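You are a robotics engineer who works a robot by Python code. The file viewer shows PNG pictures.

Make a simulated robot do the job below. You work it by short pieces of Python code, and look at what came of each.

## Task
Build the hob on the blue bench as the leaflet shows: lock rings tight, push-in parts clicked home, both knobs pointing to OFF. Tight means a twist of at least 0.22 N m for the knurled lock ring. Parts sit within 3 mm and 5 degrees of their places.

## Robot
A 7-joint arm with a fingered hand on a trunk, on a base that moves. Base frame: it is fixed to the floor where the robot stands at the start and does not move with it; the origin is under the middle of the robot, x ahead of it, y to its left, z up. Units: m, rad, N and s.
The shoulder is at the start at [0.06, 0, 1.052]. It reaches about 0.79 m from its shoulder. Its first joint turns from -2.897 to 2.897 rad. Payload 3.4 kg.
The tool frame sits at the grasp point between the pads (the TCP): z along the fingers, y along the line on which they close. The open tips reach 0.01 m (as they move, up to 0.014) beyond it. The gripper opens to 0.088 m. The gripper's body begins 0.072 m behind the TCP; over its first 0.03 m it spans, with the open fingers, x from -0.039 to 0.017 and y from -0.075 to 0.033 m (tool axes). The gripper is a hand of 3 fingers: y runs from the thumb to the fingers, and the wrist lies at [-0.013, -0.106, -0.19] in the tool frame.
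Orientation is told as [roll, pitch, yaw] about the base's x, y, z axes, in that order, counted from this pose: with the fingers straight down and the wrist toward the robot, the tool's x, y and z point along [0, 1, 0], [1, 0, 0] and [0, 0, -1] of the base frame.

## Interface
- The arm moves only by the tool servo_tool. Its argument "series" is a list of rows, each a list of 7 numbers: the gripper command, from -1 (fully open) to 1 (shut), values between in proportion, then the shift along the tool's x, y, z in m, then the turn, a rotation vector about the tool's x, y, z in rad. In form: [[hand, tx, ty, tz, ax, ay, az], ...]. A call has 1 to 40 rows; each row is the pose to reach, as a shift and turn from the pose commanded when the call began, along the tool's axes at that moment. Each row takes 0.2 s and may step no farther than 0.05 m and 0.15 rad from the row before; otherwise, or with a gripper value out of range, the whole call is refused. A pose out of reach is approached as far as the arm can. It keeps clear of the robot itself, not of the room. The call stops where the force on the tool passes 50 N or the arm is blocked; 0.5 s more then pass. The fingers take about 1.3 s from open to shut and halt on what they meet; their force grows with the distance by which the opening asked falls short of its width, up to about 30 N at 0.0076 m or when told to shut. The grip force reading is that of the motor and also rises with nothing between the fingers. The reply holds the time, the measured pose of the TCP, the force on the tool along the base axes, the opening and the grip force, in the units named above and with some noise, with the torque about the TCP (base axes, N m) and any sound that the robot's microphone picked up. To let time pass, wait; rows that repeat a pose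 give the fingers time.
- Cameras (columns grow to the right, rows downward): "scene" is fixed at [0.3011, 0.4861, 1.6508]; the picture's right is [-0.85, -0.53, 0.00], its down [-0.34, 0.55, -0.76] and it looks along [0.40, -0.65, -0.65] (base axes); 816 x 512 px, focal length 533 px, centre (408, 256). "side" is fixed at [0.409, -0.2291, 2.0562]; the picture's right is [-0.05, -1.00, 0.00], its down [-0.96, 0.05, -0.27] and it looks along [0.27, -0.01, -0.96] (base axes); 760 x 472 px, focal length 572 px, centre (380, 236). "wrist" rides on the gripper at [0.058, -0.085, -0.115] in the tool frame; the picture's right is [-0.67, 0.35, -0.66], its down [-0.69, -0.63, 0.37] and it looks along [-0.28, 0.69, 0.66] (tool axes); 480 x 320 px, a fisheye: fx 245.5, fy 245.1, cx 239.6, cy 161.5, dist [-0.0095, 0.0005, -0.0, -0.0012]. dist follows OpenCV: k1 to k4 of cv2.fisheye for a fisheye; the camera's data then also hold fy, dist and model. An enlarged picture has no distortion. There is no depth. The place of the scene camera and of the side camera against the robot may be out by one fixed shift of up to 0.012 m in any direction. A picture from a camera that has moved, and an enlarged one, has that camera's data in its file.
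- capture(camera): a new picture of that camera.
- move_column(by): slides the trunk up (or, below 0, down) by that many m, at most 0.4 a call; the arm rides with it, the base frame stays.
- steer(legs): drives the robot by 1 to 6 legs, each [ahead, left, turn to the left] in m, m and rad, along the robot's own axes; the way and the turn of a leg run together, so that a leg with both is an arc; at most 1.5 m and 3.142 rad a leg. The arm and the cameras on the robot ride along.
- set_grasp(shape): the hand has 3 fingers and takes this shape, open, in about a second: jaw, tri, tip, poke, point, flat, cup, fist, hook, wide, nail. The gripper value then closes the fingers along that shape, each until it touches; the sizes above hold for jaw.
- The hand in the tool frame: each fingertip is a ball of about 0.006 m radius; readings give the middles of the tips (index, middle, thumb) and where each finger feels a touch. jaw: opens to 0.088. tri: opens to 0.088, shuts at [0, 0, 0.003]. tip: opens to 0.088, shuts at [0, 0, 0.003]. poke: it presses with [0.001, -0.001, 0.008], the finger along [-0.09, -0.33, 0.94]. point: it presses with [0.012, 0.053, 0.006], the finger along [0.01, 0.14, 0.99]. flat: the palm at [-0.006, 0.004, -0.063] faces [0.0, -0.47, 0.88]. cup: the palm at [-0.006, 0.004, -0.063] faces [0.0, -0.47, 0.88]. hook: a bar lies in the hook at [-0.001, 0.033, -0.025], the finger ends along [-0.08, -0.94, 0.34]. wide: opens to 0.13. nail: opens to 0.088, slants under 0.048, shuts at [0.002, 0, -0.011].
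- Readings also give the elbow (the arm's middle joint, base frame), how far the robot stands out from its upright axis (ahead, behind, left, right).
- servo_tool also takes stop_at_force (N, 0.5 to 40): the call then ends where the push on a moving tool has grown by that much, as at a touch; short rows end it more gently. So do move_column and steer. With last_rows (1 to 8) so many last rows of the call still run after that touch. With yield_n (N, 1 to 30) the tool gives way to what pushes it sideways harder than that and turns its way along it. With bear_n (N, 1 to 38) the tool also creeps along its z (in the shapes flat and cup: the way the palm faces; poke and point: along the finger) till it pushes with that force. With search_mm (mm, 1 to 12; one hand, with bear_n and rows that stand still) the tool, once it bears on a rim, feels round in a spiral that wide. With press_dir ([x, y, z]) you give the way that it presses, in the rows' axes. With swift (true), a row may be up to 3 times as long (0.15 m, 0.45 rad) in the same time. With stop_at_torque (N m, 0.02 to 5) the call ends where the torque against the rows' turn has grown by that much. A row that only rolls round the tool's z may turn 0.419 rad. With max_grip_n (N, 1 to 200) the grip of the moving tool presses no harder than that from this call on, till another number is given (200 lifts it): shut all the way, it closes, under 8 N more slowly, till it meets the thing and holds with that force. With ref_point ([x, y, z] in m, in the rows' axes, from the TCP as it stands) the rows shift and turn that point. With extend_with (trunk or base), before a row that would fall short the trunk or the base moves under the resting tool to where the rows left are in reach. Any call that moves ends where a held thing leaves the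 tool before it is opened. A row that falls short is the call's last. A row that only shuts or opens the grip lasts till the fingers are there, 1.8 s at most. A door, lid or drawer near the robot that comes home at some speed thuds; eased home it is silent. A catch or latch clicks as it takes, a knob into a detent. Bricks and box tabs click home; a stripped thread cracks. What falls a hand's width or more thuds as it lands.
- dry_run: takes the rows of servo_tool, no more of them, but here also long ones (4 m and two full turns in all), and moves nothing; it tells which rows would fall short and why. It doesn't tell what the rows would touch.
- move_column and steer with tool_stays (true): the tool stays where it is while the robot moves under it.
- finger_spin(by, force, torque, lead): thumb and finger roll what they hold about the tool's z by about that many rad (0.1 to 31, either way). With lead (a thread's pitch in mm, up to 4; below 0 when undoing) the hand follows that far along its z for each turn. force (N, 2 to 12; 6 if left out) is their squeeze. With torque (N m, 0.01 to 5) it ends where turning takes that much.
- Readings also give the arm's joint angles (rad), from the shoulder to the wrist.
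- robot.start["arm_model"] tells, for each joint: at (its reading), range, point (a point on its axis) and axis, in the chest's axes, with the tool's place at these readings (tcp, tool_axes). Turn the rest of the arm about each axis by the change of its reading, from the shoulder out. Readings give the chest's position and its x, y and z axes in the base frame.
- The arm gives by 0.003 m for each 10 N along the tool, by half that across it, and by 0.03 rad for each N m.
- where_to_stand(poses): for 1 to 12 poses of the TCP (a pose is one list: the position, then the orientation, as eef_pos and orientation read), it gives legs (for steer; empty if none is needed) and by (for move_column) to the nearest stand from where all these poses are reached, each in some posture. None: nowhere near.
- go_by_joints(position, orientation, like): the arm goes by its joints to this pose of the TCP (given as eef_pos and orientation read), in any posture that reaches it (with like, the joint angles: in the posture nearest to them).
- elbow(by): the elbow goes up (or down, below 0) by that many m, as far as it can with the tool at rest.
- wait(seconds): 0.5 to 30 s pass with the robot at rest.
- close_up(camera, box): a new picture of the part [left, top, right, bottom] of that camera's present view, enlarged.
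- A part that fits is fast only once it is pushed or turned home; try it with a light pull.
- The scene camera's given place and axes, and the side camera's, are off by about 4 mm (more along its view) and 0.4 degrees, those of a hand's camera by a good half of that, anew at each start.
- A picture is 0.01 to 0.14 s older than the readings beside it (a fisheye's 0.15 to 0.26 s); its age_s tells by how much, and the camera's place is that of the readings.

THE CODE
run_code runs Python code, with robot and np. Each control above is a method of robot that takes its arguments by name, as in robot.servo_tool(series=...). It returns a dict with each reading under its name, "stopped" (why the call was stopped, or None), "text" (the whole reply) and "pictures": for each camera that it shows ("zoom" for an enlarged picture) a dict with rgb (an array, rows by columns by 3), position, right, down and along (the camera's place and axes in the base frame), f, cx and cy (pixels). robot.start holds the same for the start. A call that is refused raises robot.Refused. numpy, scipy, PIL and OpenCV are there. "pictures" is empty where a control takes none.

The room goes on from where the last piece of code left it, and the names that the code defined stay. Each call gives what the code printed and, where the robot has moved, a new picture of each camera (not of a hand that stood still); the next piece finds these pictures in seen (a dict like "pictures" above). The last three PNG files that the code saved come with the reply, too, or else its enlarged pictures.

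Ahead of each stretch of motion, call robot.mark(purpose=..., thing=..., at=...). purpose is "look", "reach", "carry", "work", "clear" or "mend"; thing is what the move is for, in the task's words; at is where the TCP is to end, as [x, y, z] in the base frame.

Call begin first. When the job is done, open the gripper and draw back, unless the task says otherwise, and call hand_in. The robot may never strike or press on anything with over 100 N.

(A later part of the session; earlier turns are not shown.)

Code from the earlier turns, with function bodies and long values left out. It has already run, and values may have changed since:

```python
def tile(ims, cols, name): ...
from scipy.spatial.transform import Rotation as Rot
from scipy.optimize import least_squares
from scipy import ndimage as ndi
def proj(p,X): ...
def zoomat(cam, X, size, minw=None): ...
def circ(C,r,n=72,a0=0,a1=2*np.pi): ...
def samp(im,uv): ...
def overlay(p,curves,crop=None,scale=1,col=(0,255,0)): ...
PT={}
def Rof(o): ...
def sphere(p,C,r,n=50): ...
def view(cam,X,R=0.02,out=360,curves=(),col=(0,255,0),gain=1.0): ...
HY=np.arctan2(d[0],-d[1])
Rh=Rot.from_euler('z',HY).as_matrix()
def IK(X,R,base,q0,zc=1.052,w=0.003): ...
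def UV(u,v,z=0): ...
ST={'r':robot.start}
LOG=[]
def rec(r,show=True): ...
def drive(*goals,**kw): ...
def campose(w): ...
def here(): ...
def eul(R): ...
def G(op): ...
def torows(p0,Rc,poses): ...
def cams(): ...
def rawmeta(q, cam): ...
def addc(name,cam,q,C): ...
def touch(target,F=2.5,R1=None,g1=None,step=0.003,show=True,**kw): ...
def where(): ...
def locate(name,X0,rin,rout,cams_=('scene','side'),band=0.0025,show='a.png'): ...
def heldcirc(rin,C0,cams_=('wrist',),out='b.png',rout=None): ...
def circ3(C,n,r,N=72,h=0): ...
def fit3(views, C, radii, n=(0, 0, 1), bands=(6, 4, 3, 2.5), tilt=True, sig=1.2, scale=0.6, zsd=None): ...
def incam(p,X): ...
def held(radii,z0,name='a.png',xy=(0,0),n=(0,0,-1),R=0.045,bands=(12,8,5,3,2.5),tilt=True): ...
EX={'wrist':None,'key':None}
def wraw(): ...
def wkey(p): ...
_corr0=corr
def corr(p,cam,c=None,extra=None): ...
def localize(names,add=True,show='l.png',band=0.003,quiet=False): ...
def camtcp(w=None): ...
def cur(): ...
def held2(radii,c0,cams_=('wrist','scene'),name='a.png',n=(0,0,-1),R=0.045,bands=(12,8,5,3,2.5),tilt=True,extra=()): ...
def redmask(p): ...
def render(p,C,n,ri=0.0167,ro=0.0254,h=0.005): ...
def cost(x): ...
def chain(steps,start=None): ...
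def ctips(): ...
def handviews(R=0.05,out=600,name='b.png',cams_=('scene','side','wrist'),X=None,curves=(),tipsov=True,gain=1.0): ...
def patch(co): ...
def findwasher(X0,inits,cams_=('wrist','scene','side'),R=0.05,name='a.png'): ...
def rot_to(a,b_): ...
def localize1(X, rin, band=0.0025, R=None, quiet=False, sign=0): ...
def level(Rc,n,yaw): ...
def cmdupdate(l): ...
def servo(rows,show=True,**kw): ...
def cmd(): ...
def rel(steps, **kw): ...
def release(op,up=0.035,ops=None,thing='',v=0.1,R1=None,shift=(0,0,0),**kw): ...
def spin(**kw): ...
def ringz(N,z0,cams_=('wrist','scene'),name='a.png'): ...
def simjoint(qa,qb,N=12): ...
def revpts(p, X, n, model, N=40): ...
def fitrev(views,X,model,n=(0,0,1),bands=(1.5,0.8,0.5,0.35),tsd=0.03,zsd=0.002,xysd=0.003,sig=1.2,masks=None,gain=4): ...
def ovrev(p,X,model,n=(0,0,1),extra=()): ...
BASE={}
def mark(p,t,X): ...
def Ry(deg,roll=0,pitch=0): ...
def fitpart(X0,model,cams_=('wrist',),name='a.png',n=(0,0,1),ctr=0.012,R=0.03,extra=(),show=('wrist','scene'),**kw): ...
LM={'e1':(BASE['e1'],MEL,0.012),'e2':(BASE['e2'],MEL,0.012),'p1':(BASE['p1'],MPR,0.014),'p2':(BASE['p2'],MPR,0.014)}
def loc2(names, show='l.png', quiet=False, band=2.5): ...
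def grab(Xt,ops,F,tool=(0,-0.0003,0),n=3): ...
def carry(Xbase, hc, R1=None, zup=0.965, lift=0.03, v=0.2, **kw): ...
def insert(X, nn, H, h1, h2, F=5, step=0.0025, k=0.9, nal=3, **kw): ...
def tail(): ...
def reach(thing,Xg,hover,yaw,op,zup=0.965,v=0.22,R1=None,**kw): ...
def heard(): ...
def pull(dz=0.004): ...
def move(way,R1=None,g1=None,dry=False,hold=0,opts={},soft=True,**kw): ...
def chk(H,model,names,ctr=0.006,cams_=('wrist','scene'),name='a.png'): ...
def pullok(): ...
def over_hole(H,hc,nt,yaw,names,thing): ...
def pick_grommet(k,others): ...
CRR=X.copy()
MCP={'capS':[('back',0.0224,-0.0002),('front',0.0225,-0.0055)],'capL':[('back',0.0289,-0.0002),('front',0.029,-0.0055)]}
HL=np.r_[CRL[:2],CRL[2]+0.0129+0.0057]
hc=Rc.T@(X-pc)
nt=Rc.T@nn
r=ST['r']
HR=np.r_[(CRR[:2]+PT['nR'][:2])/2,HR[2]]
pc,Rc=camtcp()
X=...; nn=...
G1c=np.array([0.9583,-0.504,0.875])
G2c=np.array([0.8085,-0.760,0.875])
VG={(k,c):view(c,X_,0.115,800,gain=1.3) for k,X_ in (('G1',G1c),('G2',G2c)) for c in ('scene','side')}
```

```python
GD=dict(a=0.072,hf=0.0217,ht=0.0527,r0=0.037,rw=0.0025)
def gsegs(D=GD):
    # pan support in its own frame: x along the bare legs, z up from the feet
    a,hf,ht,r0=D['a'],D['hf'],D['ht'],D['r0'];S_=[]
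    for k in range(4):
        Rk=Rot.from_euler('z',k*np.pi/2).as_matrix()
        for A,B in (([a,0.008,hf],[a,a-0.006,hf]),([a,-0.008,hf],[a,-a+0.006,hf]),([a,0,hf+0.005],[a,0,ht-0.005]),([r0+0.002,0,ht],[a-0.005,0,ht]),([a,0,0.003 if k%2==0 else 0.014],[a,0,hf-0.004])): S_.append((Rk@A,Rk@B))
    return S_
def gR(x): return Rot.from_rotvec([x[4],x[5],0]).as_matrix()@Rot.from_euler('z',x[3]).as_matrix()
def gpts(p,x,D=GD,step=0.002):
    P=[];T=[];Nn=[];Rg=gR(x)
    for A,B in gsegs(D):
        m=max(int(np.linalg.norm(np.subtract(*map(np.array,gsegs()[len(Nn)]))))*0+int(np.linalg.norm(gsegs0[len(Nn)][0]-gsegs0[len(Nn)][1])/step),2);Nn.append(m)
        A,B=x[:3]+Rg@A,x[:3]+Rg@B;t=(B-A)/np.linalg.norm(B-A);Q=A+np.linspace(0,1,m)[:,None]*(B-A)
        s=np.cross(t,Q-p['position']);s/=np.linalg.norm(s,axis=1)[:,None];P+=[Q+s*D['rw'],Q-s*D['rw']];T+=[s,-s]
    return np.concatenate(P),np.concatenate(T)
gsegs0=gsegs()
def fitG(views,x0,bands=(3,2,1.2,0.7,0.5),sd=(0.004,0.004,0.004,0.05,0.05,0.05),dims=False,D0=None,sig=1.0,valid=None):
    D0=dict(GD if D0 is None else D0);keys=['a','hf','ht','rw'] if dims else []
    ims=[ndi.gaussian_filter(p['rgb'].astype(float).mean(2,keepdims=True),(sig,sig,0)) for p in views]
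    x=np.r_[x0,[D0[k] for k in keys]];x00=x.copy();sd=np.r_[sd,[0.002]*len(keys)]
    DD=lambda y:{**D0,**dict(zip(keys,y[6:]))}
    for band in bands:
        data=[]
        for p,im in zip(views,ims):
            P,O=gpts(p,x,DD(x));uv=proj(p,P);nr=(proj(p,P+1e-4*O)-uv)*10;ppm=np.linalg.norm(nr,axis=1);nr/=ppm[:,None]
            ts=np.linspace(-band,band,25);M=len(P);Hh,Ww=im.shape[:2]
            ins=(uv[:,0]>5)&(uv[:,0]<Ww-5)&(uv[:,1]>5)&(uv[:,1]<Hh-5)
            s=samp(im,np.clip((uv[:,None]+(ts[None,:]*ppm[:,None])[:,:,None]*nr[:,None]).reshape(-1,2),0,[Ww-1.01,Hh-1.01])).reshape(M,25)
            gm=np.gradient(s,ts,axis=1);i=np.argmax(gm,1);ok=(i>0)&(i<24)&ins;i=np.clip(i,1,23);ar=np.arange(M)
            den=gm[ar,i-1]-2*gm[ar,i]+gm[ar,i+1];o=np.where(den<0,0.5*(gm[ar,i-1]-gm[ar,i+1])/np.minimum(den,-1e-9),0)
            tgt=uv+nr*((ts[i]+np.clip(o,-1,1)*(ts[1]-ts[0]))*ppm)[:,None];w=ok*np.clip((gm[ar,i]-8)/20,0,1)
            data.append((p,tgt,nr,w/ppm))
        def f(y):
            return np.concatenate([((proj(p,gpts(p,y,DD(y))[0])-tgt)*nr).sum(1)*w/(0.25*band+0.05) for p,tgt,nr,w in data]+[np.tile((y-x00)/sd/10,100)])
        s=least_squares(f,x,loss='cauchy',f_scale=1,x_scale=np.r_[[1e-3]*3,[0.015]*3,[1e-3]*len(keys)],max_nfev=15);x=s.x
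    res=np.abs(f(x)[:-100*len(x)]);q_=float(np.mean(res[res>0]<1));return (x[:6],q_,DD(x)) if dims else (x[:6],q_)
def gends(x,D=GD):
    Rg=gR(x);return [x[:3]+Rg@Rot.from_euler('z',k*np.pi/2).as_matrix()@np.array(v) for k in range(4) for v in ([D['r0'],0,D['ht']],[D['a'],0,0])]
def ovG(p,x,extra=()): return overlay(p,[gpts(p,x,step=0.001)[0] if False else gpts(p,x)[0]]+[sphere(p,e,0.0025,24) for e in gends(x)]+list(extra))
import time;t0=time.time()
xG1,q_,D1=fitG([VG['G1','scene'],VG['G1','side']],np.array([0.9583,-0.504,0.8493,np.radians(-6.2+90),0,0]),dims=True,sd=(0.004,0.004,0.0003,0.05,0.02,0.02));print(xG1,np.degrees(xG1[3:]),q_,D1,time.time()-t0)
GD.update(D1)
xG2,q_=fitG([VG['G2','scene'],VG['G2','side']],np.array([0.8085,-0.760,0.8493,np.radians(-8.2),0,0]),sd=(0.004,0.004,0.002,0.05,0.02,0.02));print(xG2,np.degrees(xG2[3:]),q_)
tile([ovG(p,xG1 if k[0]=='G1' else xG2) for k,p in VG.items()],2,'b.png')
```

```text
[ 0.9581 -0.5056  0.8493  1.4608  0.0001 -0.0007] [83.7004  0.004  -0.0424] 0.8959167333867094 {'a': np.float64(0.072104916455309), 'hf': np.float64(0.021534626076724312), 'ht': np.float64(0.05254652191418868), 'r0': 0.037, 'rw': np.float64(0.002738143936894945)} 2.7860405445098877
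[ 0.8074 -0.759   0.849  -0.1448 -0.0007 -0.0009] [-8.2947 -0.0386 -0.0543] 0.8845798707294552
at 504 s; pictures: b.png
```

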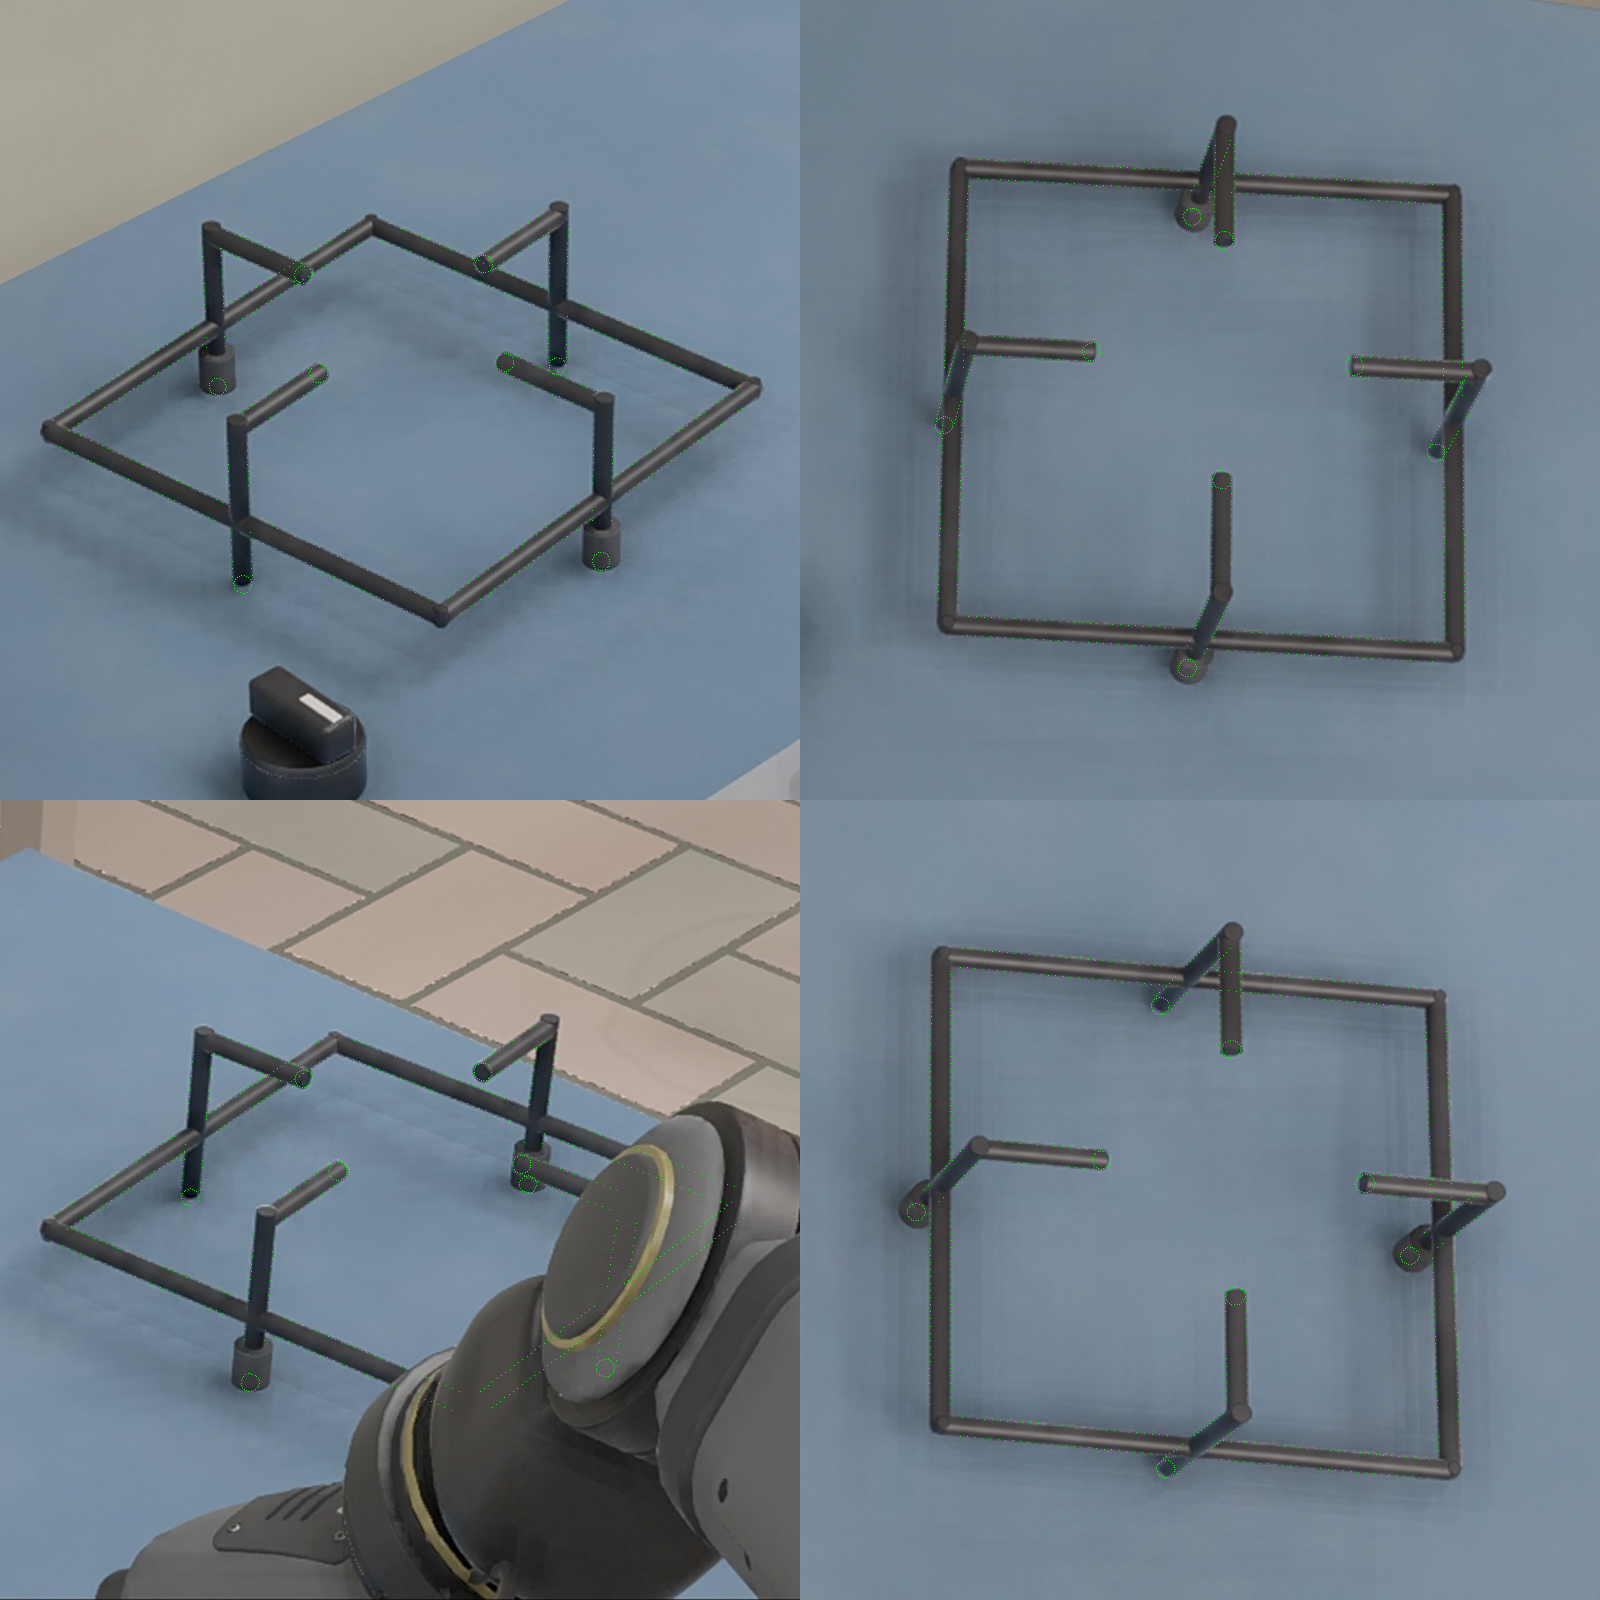

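```python
GD['r0']=0.036
HG=GD['ht'];RG=(GD['a']+GD['rw']+GD['r0'])/2
def gtcp(centre,ang,z):   # TCP for a lengthwise pinch of the top finger; ang = direction thumb->index (towards the centre)
    return np.r_[np.array(centre[:2])-RG*np.array([np.cos(ang),np.sin(ang)]),z]
a1=xG1[3]-np.pi/2;a2=xG2[3]
tg={'G1':(gtcp(xG1,a1,0.9033),a1),'G1up':(gtcp(xG1,a1,1.02),a1),'L':(gtcp(PT['nL'],HY+np.pi/2,0.964),HY+np.pi/2),'Lup':(gtcp(PT['nL'],HY+np.pi/2,1.02),HY+np.pi/2),'G2':(gtcp(xG2,a2,0.9033),a2),'R':(gtcp(PT['nR'],HY,0.964),HY),'Rup':(gtcp(PT['nR'],HY,1.02),HY),'kR':(np.array([0.9,-0.367,0.875]),HY+np.radians(88))}
qn=np.array(ST['r']['joint angles']);print(qn,{k:np.round(Rh.T@v[0],3) for k,v in tg.items()})
for bu,bv in ((0.29,-0.3),(0.28,-0.34),(0.3,-0.38),(0.27,-0.3),(0.31,-0.25)):
    b_=np.r_[UV(bu,bv)[:2],HY];print('base',bu,bv)
    for n_,(X_,an) in tg.items():
        d=Rh.T@(X_-UV(bu+0.06,bv));br=np.arctan2(d[1],d[0]);rl=an-HY-br
        qv,e1,e2=IK(X_,Rof([0,0,an]),b_,np.array([br,0.4,0,1.6,0.5*np.sin(rl),0.7,0.6-rl]),zc=0.942,w=0.003)
        print('   ',n_,round(np.hypot(*d[:2]),3),np.round(qv,2),f'ERR {e1*1e3:.0f}' if e1>0.001 else '')
```

```text
[ 0.536  0.403 -0.15   1.377  0.524  0.864 -0.815] {'G1': array([ 0.989, -0.296,  0.903]), 'G1up': array([ 0.989, -0.296,  1.02 ]), 'L': array([ 0.73 , -0.046,  0.964]), 'Lup': array([ 0.73 , -0.046,  1.02 ]), 'G2': array([ 0.895, -0.574,  0.903]), 'R': array([ 0.674, -0.207,  0.964]), 'Rup': array([ 0.674, -0.207,  1.02 ]), 'kR': array([ 0.957, -0.167,  0.875])}
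base 0.29 -0.3
    G1 0.639 [ 0.09  0.88  0.12  0.77 -0.01  0.85 -0.14] 
    G1up 0.639 [ 0.04  0.98  0.03  0.24  0.06  1.23 -0.13] ERR 10
    L 0.457 [ 0.14  0.34  0.63  1.48  0.42  1.12 -1.27] 
    Lup 0.457 [ 0.09  0.33  0.6   1.3   0.4   1.28 -1.18] 
    G2 0.61 [ 0.59  0.83  0.    0.84  0.46  0.98 -0.82] 
    R 0.337 [-0.14 -0.44  0.16  2.24 -0.18  0.73  0.41] 
    Rup 0.337 [-0.13 -0.45  0.16  2.07 -0.14  0.9   0.35] 
    kR 0.622 [-0.03  1.24  0.11  0.24  0.54  1.46 -1.46] ERR 25
base 0.28 -0.34
    G1 0.65 [-0.    0.96  0.11  0.62 -0.06  0.91 -0.05] 
    G1up 0.65 [-0.03  0.98  0.03  0.24  0.01  1.19 -0.06] ERR 14
    L 0.488 [ 0.03  0.46  0.65  1.34  0.31  1.1  -1.14] 
    Lup 0.488 [-0.04  0.46  0.6   1.14  0.3   1.27 -1.06] 
    G2 0.602 [ 0.52  0.76  0.02  0.97  0.42  0.9  -0.76] 
    R 0.359 [-0.11 -0.35  0.31  2.16 -0.23  0.74  0.56] 
    Rup 0.359 [-0.11 -0.36  0.29  1.99 -0.18  0.91  0.48] 
    kR 0.641 [-0.09  1.24  0.11  0.24  0.54  1.39 -1.42] ERR 30
base 0.3 -0.38
    G1 0.634 [-0.05  0.83  0.14  0.85 -0.15  0.82  0.07] 
    G1up 0.634 [-0.11  0.97  0.04  0.24 -0.04  1.24  0.02] ERR 7
    L 0.498 [-0.04  0.48  0.71  1.33  0.24  1.05 -1.02] 
    Lup 0.498 [-0.12  0.47  0.65  1.14  0.23  1.22 -0.95] 
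    G2 0.569 [ 0.47  0.58  0.02  1.26  0.43  0.78 -0.76] 
    R 0.358 [-0.12 -0.35  0.44  2.14 -0.27  0.78  0.72] 
    Rup 0.358 [-0.11 -0.36  0.42  1.97 -0.22  0.95  0.63] 
    kR 0.634 [-0.15  1.24  0.14  0.24  0.5   1.38 -1.35] ERR 24
base 0.27 -0.3
    G1 0.659 [ 0.05  1.12  0.07  0.35  0.03  1.04 -0.15] 
    G1up 0.659 [ 0.04  0.99  0.04  0.24  0.05  1.17 -0.13] ERR 19
    L 0.474 [ 0.1   0.42  0.6   1.37  0.38  1.15 -1.25] 
    Lup 0.474 [ 0.04  0.42  0.56  1.18  0.37  1.31 -1.17] 
    G2 0.628 [ 0.58  0.97  0.03  0.6   0.4   1.06 -0.74] 
    R 0.356 [-0.12 -0.36  0.17  2.18 -0.18  0.71  0.4 ] 
    Rup 0.356 [-0.11 -0.37  0.16  2.01 -0.14  0.88  0.34] 
    kR 0.641 [-0.03  1.24  0.11  0.24  0.55  1.41 -1.47] ERR 33
base 0.31 -0.25
    G1 0.62 [ 0.2   0.77  0.13  0.95  0.08  0.8  -0.28] 
    G1up 0.62 [ 0.14  0.96  0.02  0.24  0.13  1.29 -0.23] ERR 4
    L 0.414 [ 0.19  0.18  0.51  1.65  0.57  1.19 -1.45] 
    Lup 0.414 [ 0.17  0.16  0.49  1.48  0.55  1.33 -1.35] 
    G2 0.617 [ 0.68  0.94 -0.01  0.66  0.49  1.09 -0.88] 
    R 0.307 [-0.16 -0.57 -0.    2.33 -0.14  0.74  0.23] 
    Rup 0.307 [-0.15 -0.57  0.    2.15 -0.11  0.92  0.19] 
    kR 0.593 [ 0.05  1.23  0.1   0.24  0.56  1.56 -1.52] ERR 16
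at 504 s; pictures: none, as the robot has not moved
```

```python
release(0.068,up=0.04,thing='large black cap',v=0.12)
Xg=gtcp(xG2,a2,0.9033);mark('reach','pan support',Xg)
drive((0.305,-0.35));LOG[-1]['reset']=True;cmdupdate(LOG[-1]);print(Rh.T@cmd()[0],ST['r']['stands out'])
X,nn=fitpart(HR,MCP['capL'],cams_=('scene','side'),show=('scene','side'),zsd=0.003,tsd=0.04,ctr=-0.008,name='a.png',R=0.05);print('large cap',(X-HR)*1e3,(X-PT['nR'])*1e3)
def gviews(x,cams_=('scene','side'),R=0.115,out=800): return [view(c,x[:3]+[0,0,0.028],R,out,gain=1.3) for c in cams_]
vs=gviews(xG2);x_,q_=fitG(vs,xG2,bands=(1.5,0.8,0.5));print((x_-xG2)[:3]*1e3,np.degrees(x_-xG2)[3:],q_)
```

```text
clock: 506.8 | eef_pos: [0.6687, -0.3561, 0.9865] | orientation: [-0.002, -0.002, -0.3] | force: [0.1, 0.1, -0.1] | wrist_torque: [0.01, -0.03, -0.03] | opening: 0.0686 | finger_force: 0.0 | fingertips: [[-0.0002, 0.0398, 0.0026], [-0.0072, -0.0029, -0.0397], [-0.0001, -0.0412, 0.0038]] | joints allow a turn about the tool's z of: [1.92, -0.698]
clock: 509.4 | eef_pos: [0.6693, -0.7778, 0.985] | orientation: [-0.002, -0.001, -0.308] | force: [-0.4, 0.2, 0.3] | wrist_torque: [-0.04, 0.01, 0.03] | opening: 0.0686 | finger_force: 0.1 | fingertips: [[-0.0002, 0.0398, 0.0026], [-0.0072, -0.0029, -0.0397], [-0.0001, -0.0412, 0.0038]]
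base uv [ 0.3025 -0.3551] heading off -0.0034752754617412562
[ 0.8195 -0.6175  0.985 ] [0.569, 0.248, 0.274, 0.32]
part [ 0.6685 -0.3578  0.9503] tilt [-0.26 -0.17] q 0.61
large cap [ 0.193  -0.2571 -1.0206] [-0.054  -0.1494 16.737 ]
[-0.0103  0.0349  0.0166] [-0.0033  0.0084  0.0074] 0.8782608695652174
at 509 s; pictures: scene, wrist, side, a.png
```

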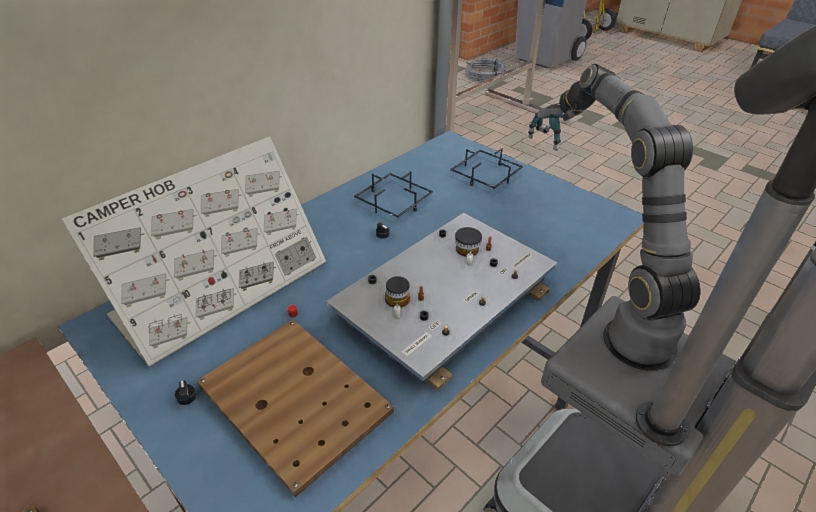

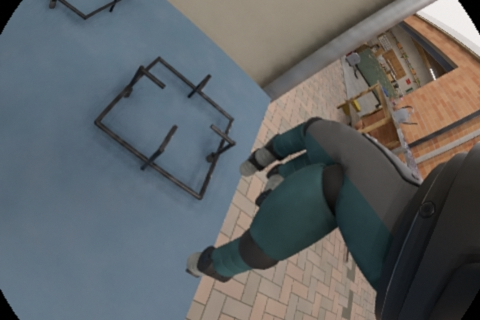

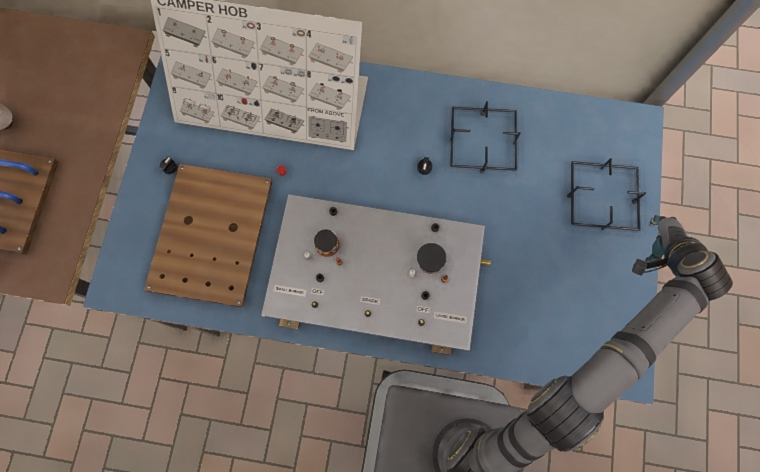

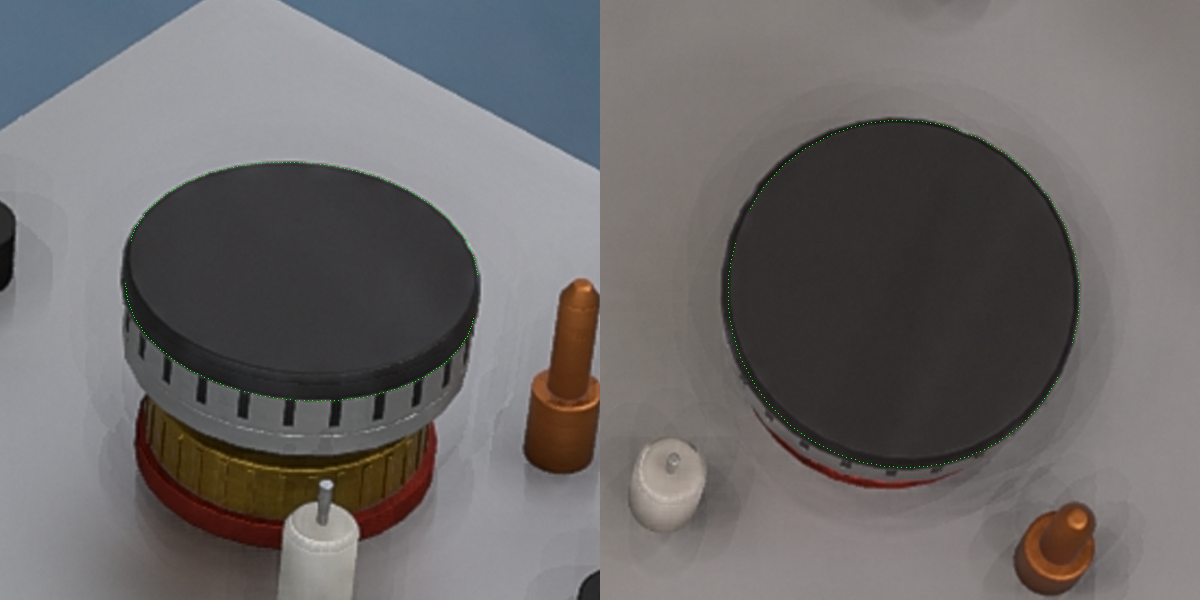

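```python
RgG=Rof([0,0,a2]);p0,_=cmd();Xh=Xg+[0,0,0.014]
move([Xh+[0,0,0.03],Xh],R1=RgG,g1=G(0.054),rot=(0,0.7),gr=(0,0.6),v=0.18,blend=[(0.06,0.02)])
def locG(x,R=0.11,name='l.png'):
    # fix the hand camera on a pan support that stands at the known pose x
    full=wraw();EX['key']=None;raw=[zoomat('wrist',x[:3]+gR(x)@np.array(o),0.13,minw=30) for o in ([0.045,0.045,0.03],[-0.045,0.045,0.03],[0.045,-0.045,0.03],[-0.045,-0.045,0.03]) if np.hypot(*(proj(corr(full,'wrist'),x[:3]+gR(x)@np.array(o))[0]-[240,160]))<200]
    vs=[corr(p,'wrist') for p in raw];y,q_=fitG(vs,x,sd=(0.002,0.002,0.002,0.005,0.005,0.005))
    Pm=np.array(gends(x));Pf=np.array(gends(y));o,Rw=campose(vs[0]);loc=(Pf-o)@Rw
    def f(e):
        o2,R2_=campose(_corr0(raw[0],'wrist',None,e));return np.r_[(((Pm-o2)@R2_-loc)/0.0001).ravel(),e/np.array([.002]*3+[.004]*3)]
    s=least_squares(f,np.zeros(6),x_scale=1e-3);EX['wrist']=s.x;EX['key']=wkey(full)
    print('support fit q',round(q_,2),'corr',np.round(s.x*1e3,2))
    if name: tile([ovG(corr(p,'wrist'),x) for p in raw],2,name)
locG(xG2)
pc,Rc=camtcp();print('tcp-target',(pc-Xg)*1e3,'yaw',np.degrees(eul(Rc)-[0,0,a2]),'reading-cam',(here()[0]-pc)*1e3,'cmd-cam',(cmd()[0]-pc)*1e3)
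```

```text
clock: 511.3 | eef_pos: [0.7521, -0.7519, 0.9178] | orientation: [0.003, -0.002, -0.142] | force: [0.1, 0.7, 0.2] | wrist_torque: [0.0, -0.01, 0.01] | opening: 0.0576 | finger_force: 0.0 | fingertips: [[0.0001, 0.0316, 0.004], [-0.0072, -0.0029, -0.0397], [-0.0001, -0.0335, 0.0035]] | joints allow a turn about the tool's z of: [1.745, -0.524]
support fit q 0.86 corr [ 0.86  0.2  -0.3   0.24  2.32  0.62]
tcp-target [-0.6156 -2.6312 14.7862] yaw [ 0.2386 -0.148   0.2423] reading-cam [ 0.1716  1.7294 -0.2862] cmd-cam [ 0.3936  2.1803 -0.5362]
at 511 s; pictures: scene, wrist, side, l.png
```

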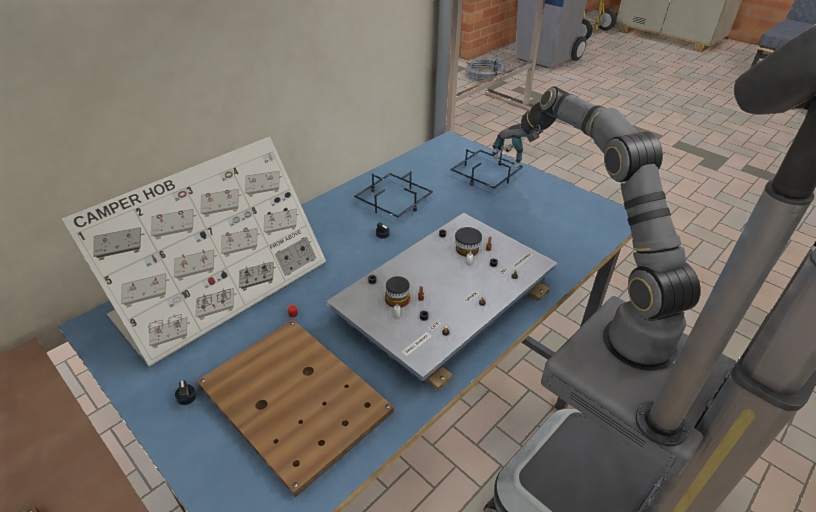

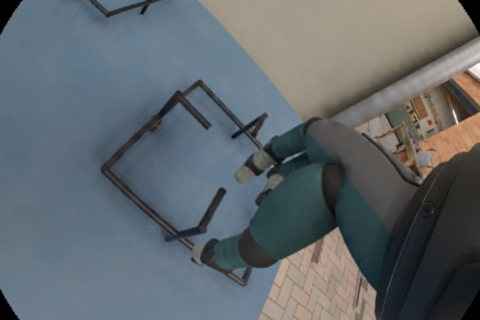

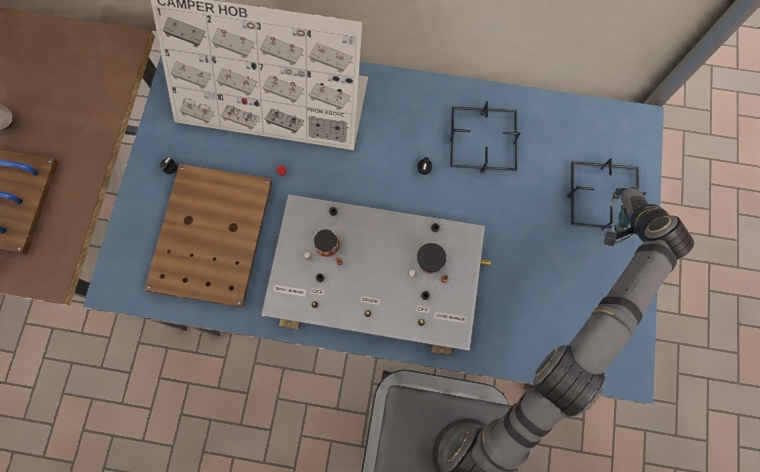

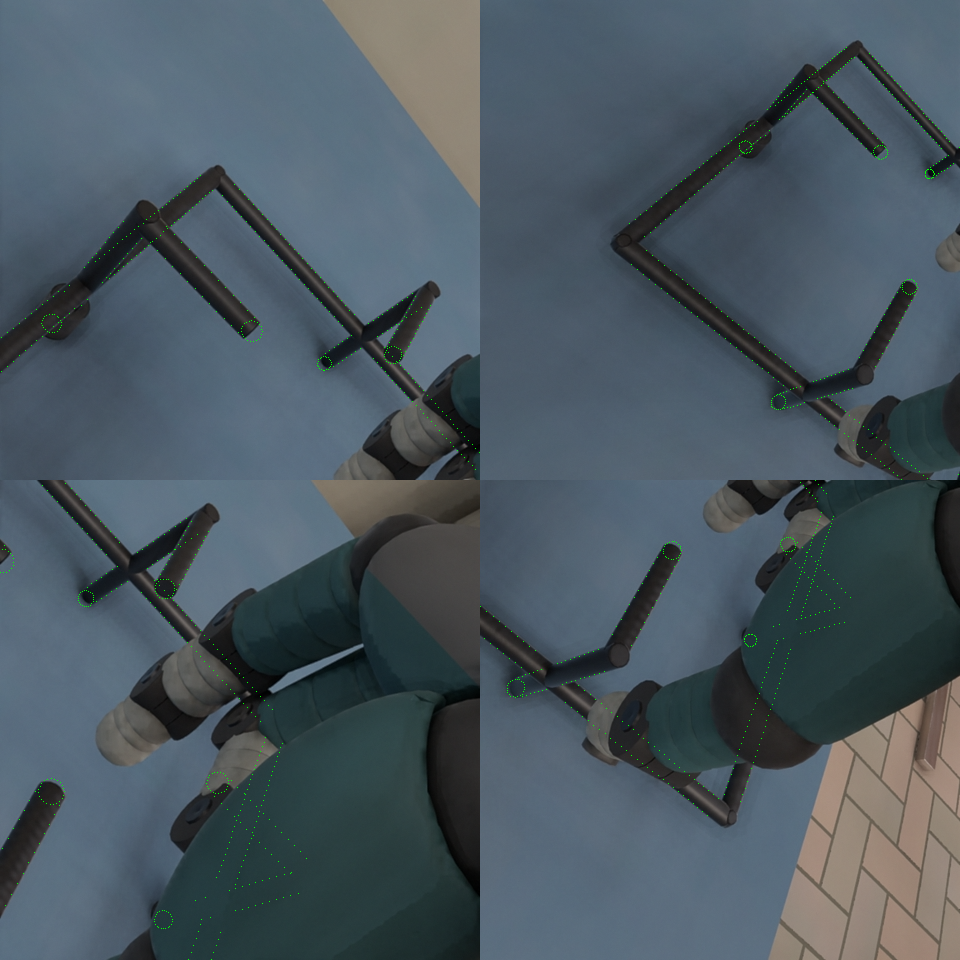

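```python
GD['r0']=0.0368;RG=(GD['a']+GD['rw']+GD['r0'])/2
Xg=gtcp(xG2,a2,xG2[2]+HG+0.0018)
pc,Rc=cur();d=Xg-(pc+Rc@np.array([0.0003,-0.0012,0]));rv=np.array([0,0,-0.003]);print(d*1e3)
rel([(d*[0.7,0.7,0.35],G(0.052),rv*0.5),(d*[1,1,0.75],G(0.049),rv),(d*[1,1,0.95],G(0.046),rv),(d,G(0.046),rv)])
locG(xG2,name=None)
pc,Rc=camtcp();print('tcp-target',(pc-Xg)*1e3,'yaw',np.degrees(eul(Rc)-[0,0,a2]),'cmd-cam',(cmd()[0]-pc)*1e3)
def tipsG(x):
    T_=(ctips()[[0,2]]-x[:3])@gR(x);print('tips in the support frame (mm)',np.round(T_*1e3,1).tolist(),'bar height',round(HG*1e3,1))
tipsG(xG2)
handviews(0.045,600,cams_=('wrist','scene'),curves=[gpts(view('scene',pc,0.05),xG2)[0]][:0])
```

```text
[  1.3659   2.2237 -14.7056]
clock: 512.5 | eef_pos: [0.7536, -0.7502, 0.9039] | orientation: [0.003, -0.002, -0.142] | force: [0.4, 1.0, 0.1] | wrist_torque: [0.03, -0.06, 0.03] | opening: 0.0443 | finger_force: 0.2 | fingertips: [[0.0002, 0.0276, 0.0031], [-0.0079, -0.0024, -0.039], [-0.0002, -0.0299, 0.0032]] | joints allow a turn about the tool's z of: [1.745, -0.524]
support fit q 0.88 corr [ 0.73  0.03 -0.82  1.18 -1.33 -0.06]
tcp-target [ 1.8459 -0.1679 -0.7039] yaw [ 0.2314 -0.1794  0.2047] cmd-cam [-0.3354  1.5582  0.5215]
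tips in the support frame (mm) [[-26.3, 0.4, 50.7], [-83.8, -0.2, 50.4]] bar height 52.5
at 512 s; pictures: scene, wrist, side, b.png
```

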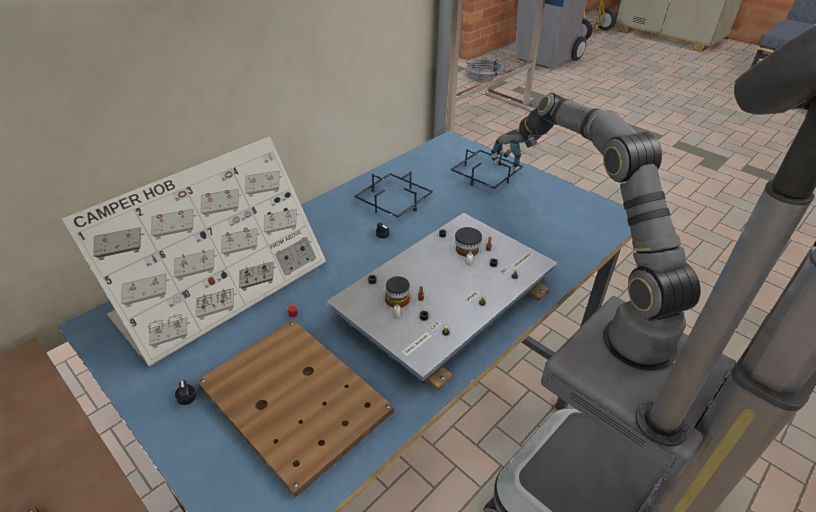

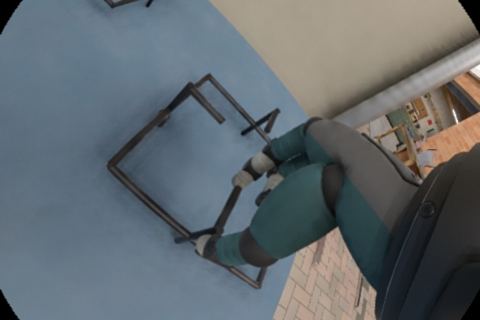

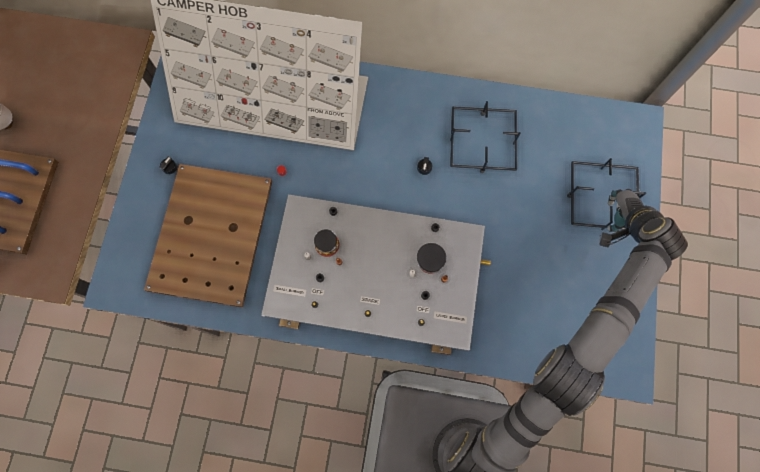

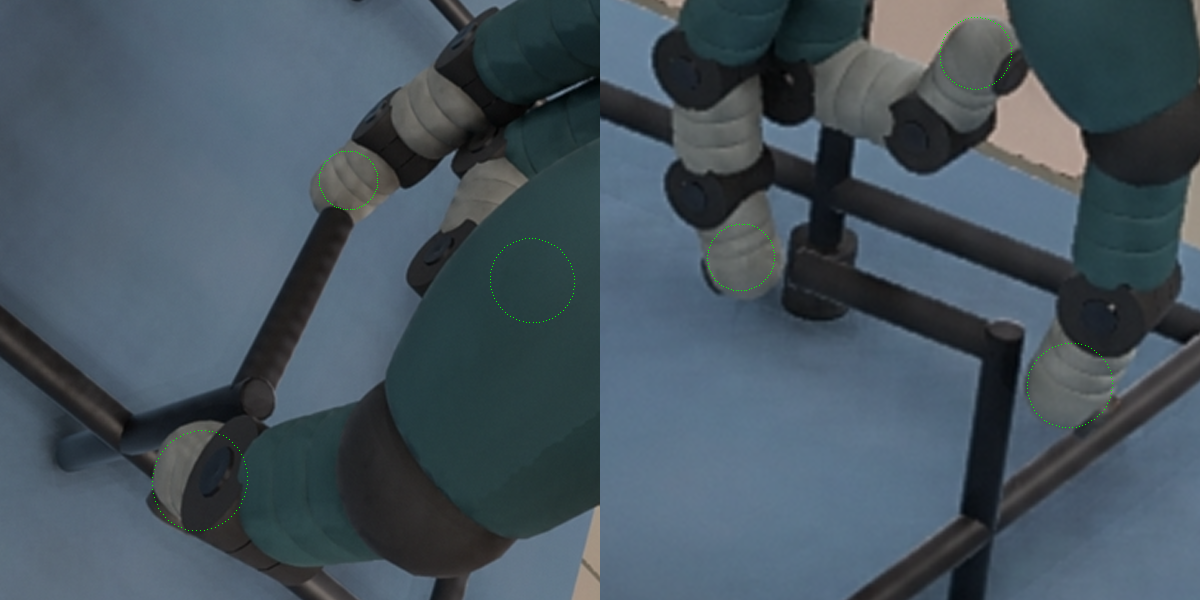

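```python
rel([([-0.0003,0,0.0003],G(0.036)),([-0.0003,0,0.0003],G(0.026)),([-0.0003,0,0.0003],G(0.026))],max_grip_n=13)
r=ST['r'];assert 0.029<r['opening']<0.041 and r['finger_force']>5
mark('carry','pan support',gtcp(PT['nR'],HY,0.964))
rel([([0,0,z_],None) for z_ in (0.002,0.006,0.011,0.015,0.017,0.017)]);tail()
def heldG(x0,cams_=('scene','side'),name='b.png',bands=(5,3,2,1.2,0.7,0.5),extra=()):
    vs=gviews(x0,cams_);x,q_=fitG(vs,x0,bands=bands,sd=(0.005,0.005,0.008,0.08,0.1,0.1))
    if name: tile([ovG(p,x,extra) for p in vs],len(vs),name)
    print('support',np.round(x[:3],4),'yaw',round(np.degrees(x[3]),2),'tilt rotvec deg',np.degrees(x[4:]).round(2),'q',round(q_,2));return x
xh=heldG(xG2+[0,0,0.014,0,0,0])
handviews(0.045,600,cams_=('wrist','scene'),name='a.png')
```

```text
clock: 513.7 | eef_pos: [0.7537, -0.7491, 0.9029] | orientation: [0.003, -0.002, -0.143] | force: [-0.2, 0.3, -0.6] | mean force: [0.61, 0.19, 0.14] | wrist_torque: [-0.04, 0.0, -0.03] | opening: 0.0334 | finger_force: 12.8 | fingertips: [[-0.0004, 0.0233, 0.0025], [-0.0079, -0.0026, -0.0463], [0.0002, -0.0243, 0.0022]] | touch: [[0.0001, 0.0188, 0.0025], -, [0.0004, -0.0197, 0.0019]] | joints allow a turn about the tool's z of: [1.745, -0.524]
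clock: 515.2 | eef_pos: [0.7542, -0.749, 0.9199] | orientation: [0.002, -0.001, -0.142] | force: [-0.6, -0.3, -1.7] | wrist_torque: [0.04, 0.09, -0.01] | opening: 0.033 | finger_force: 12.6 | fingertips: [[-0.001, 0.0231, 0.0037], [-0.0071, -0.0025, -0.0486], [-0.0002, -0.023, 0.0016]] | touch: [[-0.0001, 0.0188, 0.0031], -, [-0.0009, -0.0192, 0.0035]] | joints allow a turn about the tool's z of: [1.745, -0.524]

support [ 0.8039 -0.7576  0.8608] yaw -6.79 tilt rotvec deg [-0.46  4.26] q 0.78
at 515 s; pictures: scene, wrist, side, b.png, a.png
```

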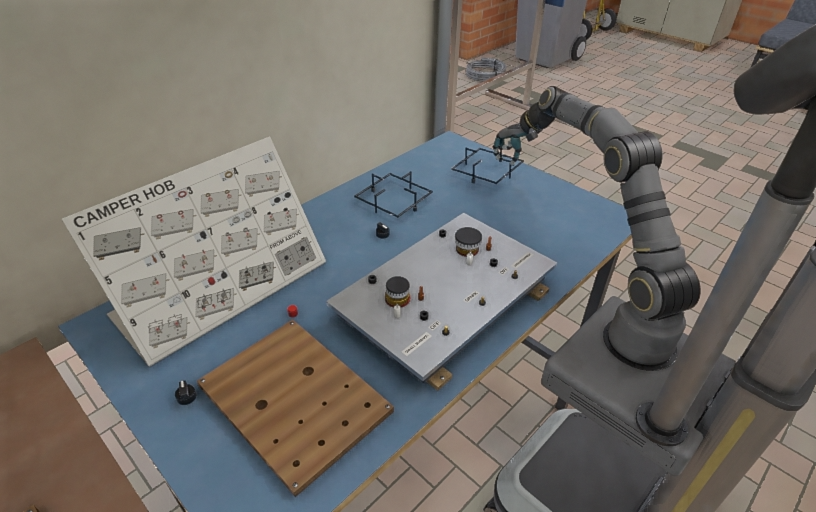

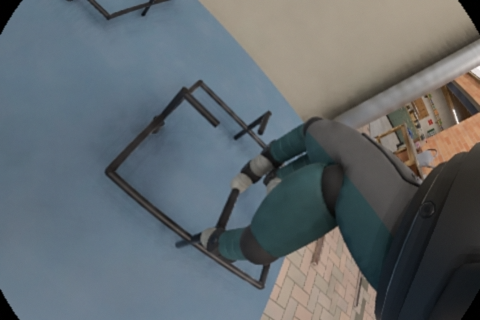

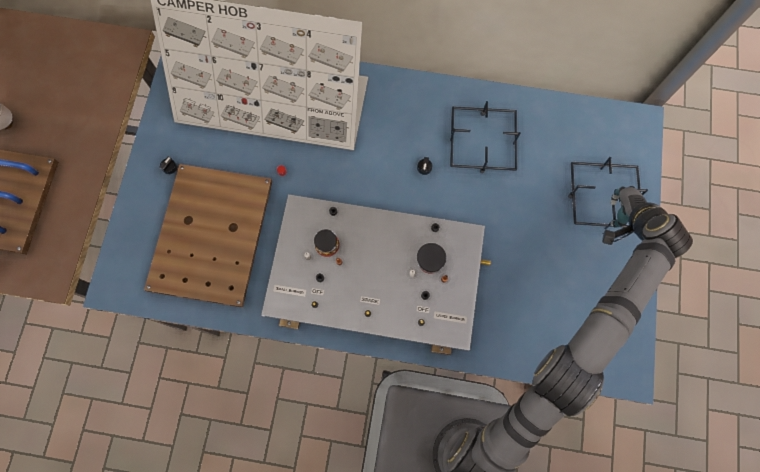

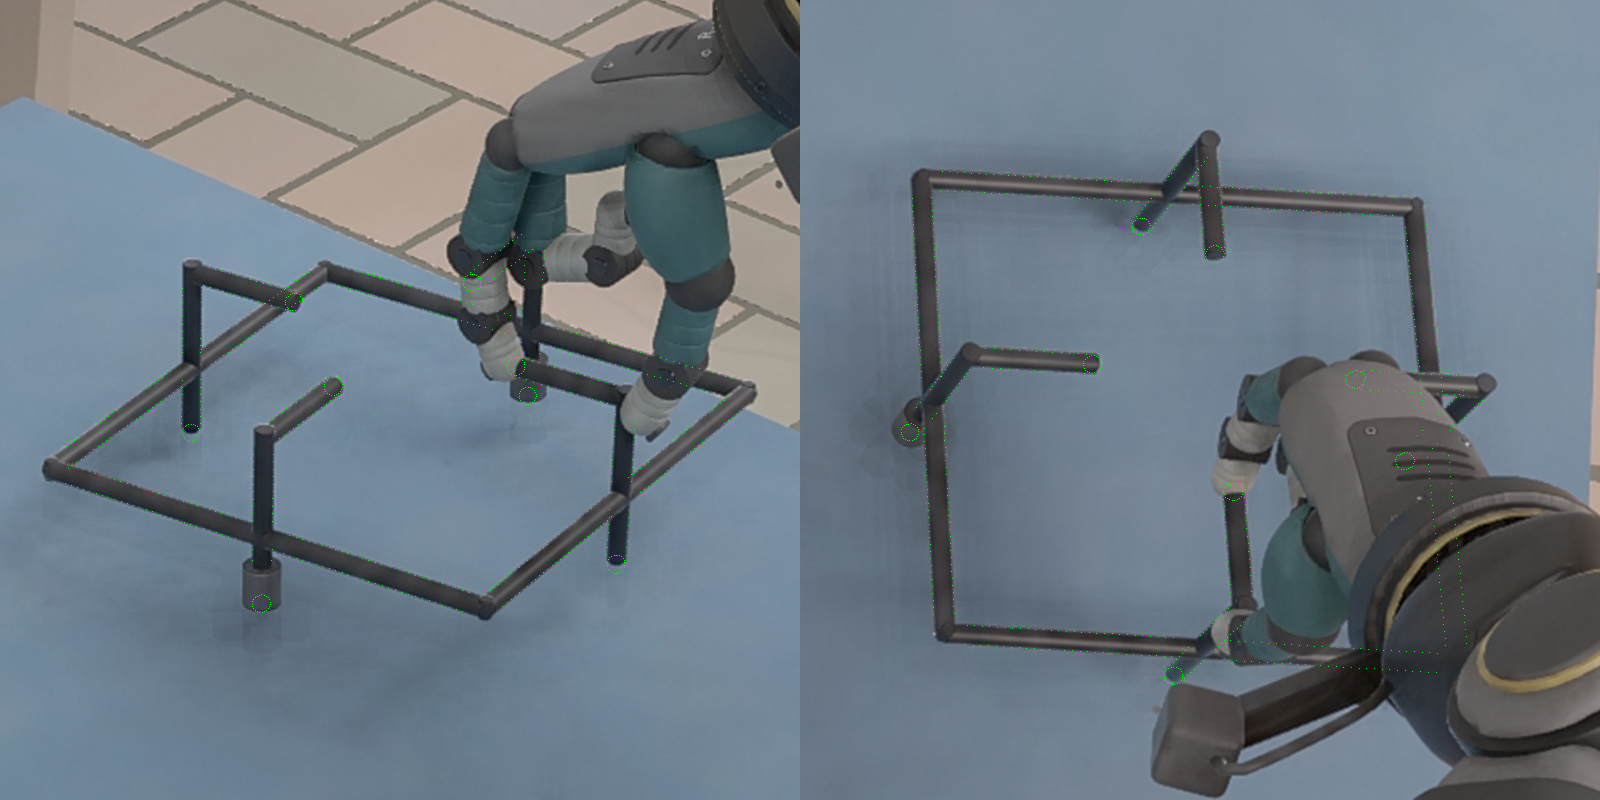

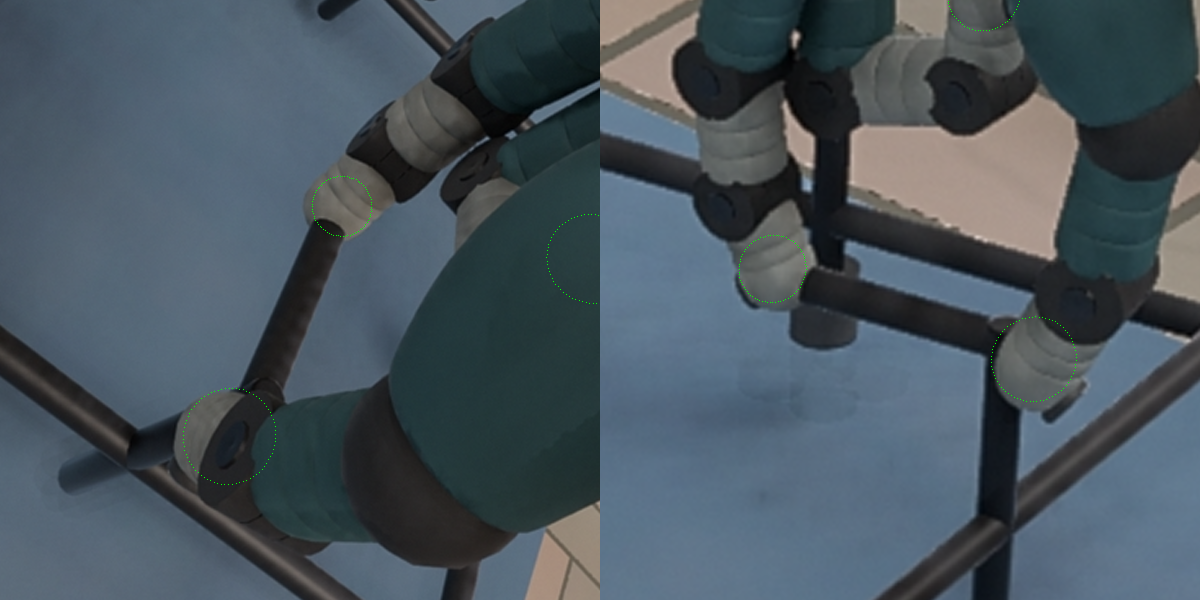

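```python
r=robot.wait(seconds=1.2);rec(r)
xh2=heldG(xh,bands=(2,1.2,0.7,0.5),name=None);print((xh2-xh)[:3]*1e3,np.degrees(xh2-xh)[3:])
```

```text
clock: 516.4 | eef_pos: [0.7543, -0.749, 0.9201] | orientation: [0.002, -0.001, -0.142] | force: [-0.4, -0.5, -2.9] | mean force: [-0.12, -0.25, -1.89] | wrist_torque: [0.03, 0.07, 0.0] | opening: 0.033 | finger_force: 13.2 | fingertips: [[-0.001, 0.0231, 0.0037], [-0.0071, -0.0025, -0.0486], [-0.0002, -0.023, 0.0016]] | touch: [[-0.0006, 0.0198, 0.0035], -, [-0.001, -0.0182, 0.0027]]
support [ 0.8042 -0.7566  0.8612] yaw -6.75 tilt rotvec deg [0.56 4.07] q 0.82
[0.2694 0.9685 0.4297] [ 0.0409  1.0214 -0.196 ]
at 516 s; pictures: scene, wrist, side, 2309_zoom.png, 2310_zoom.png
```

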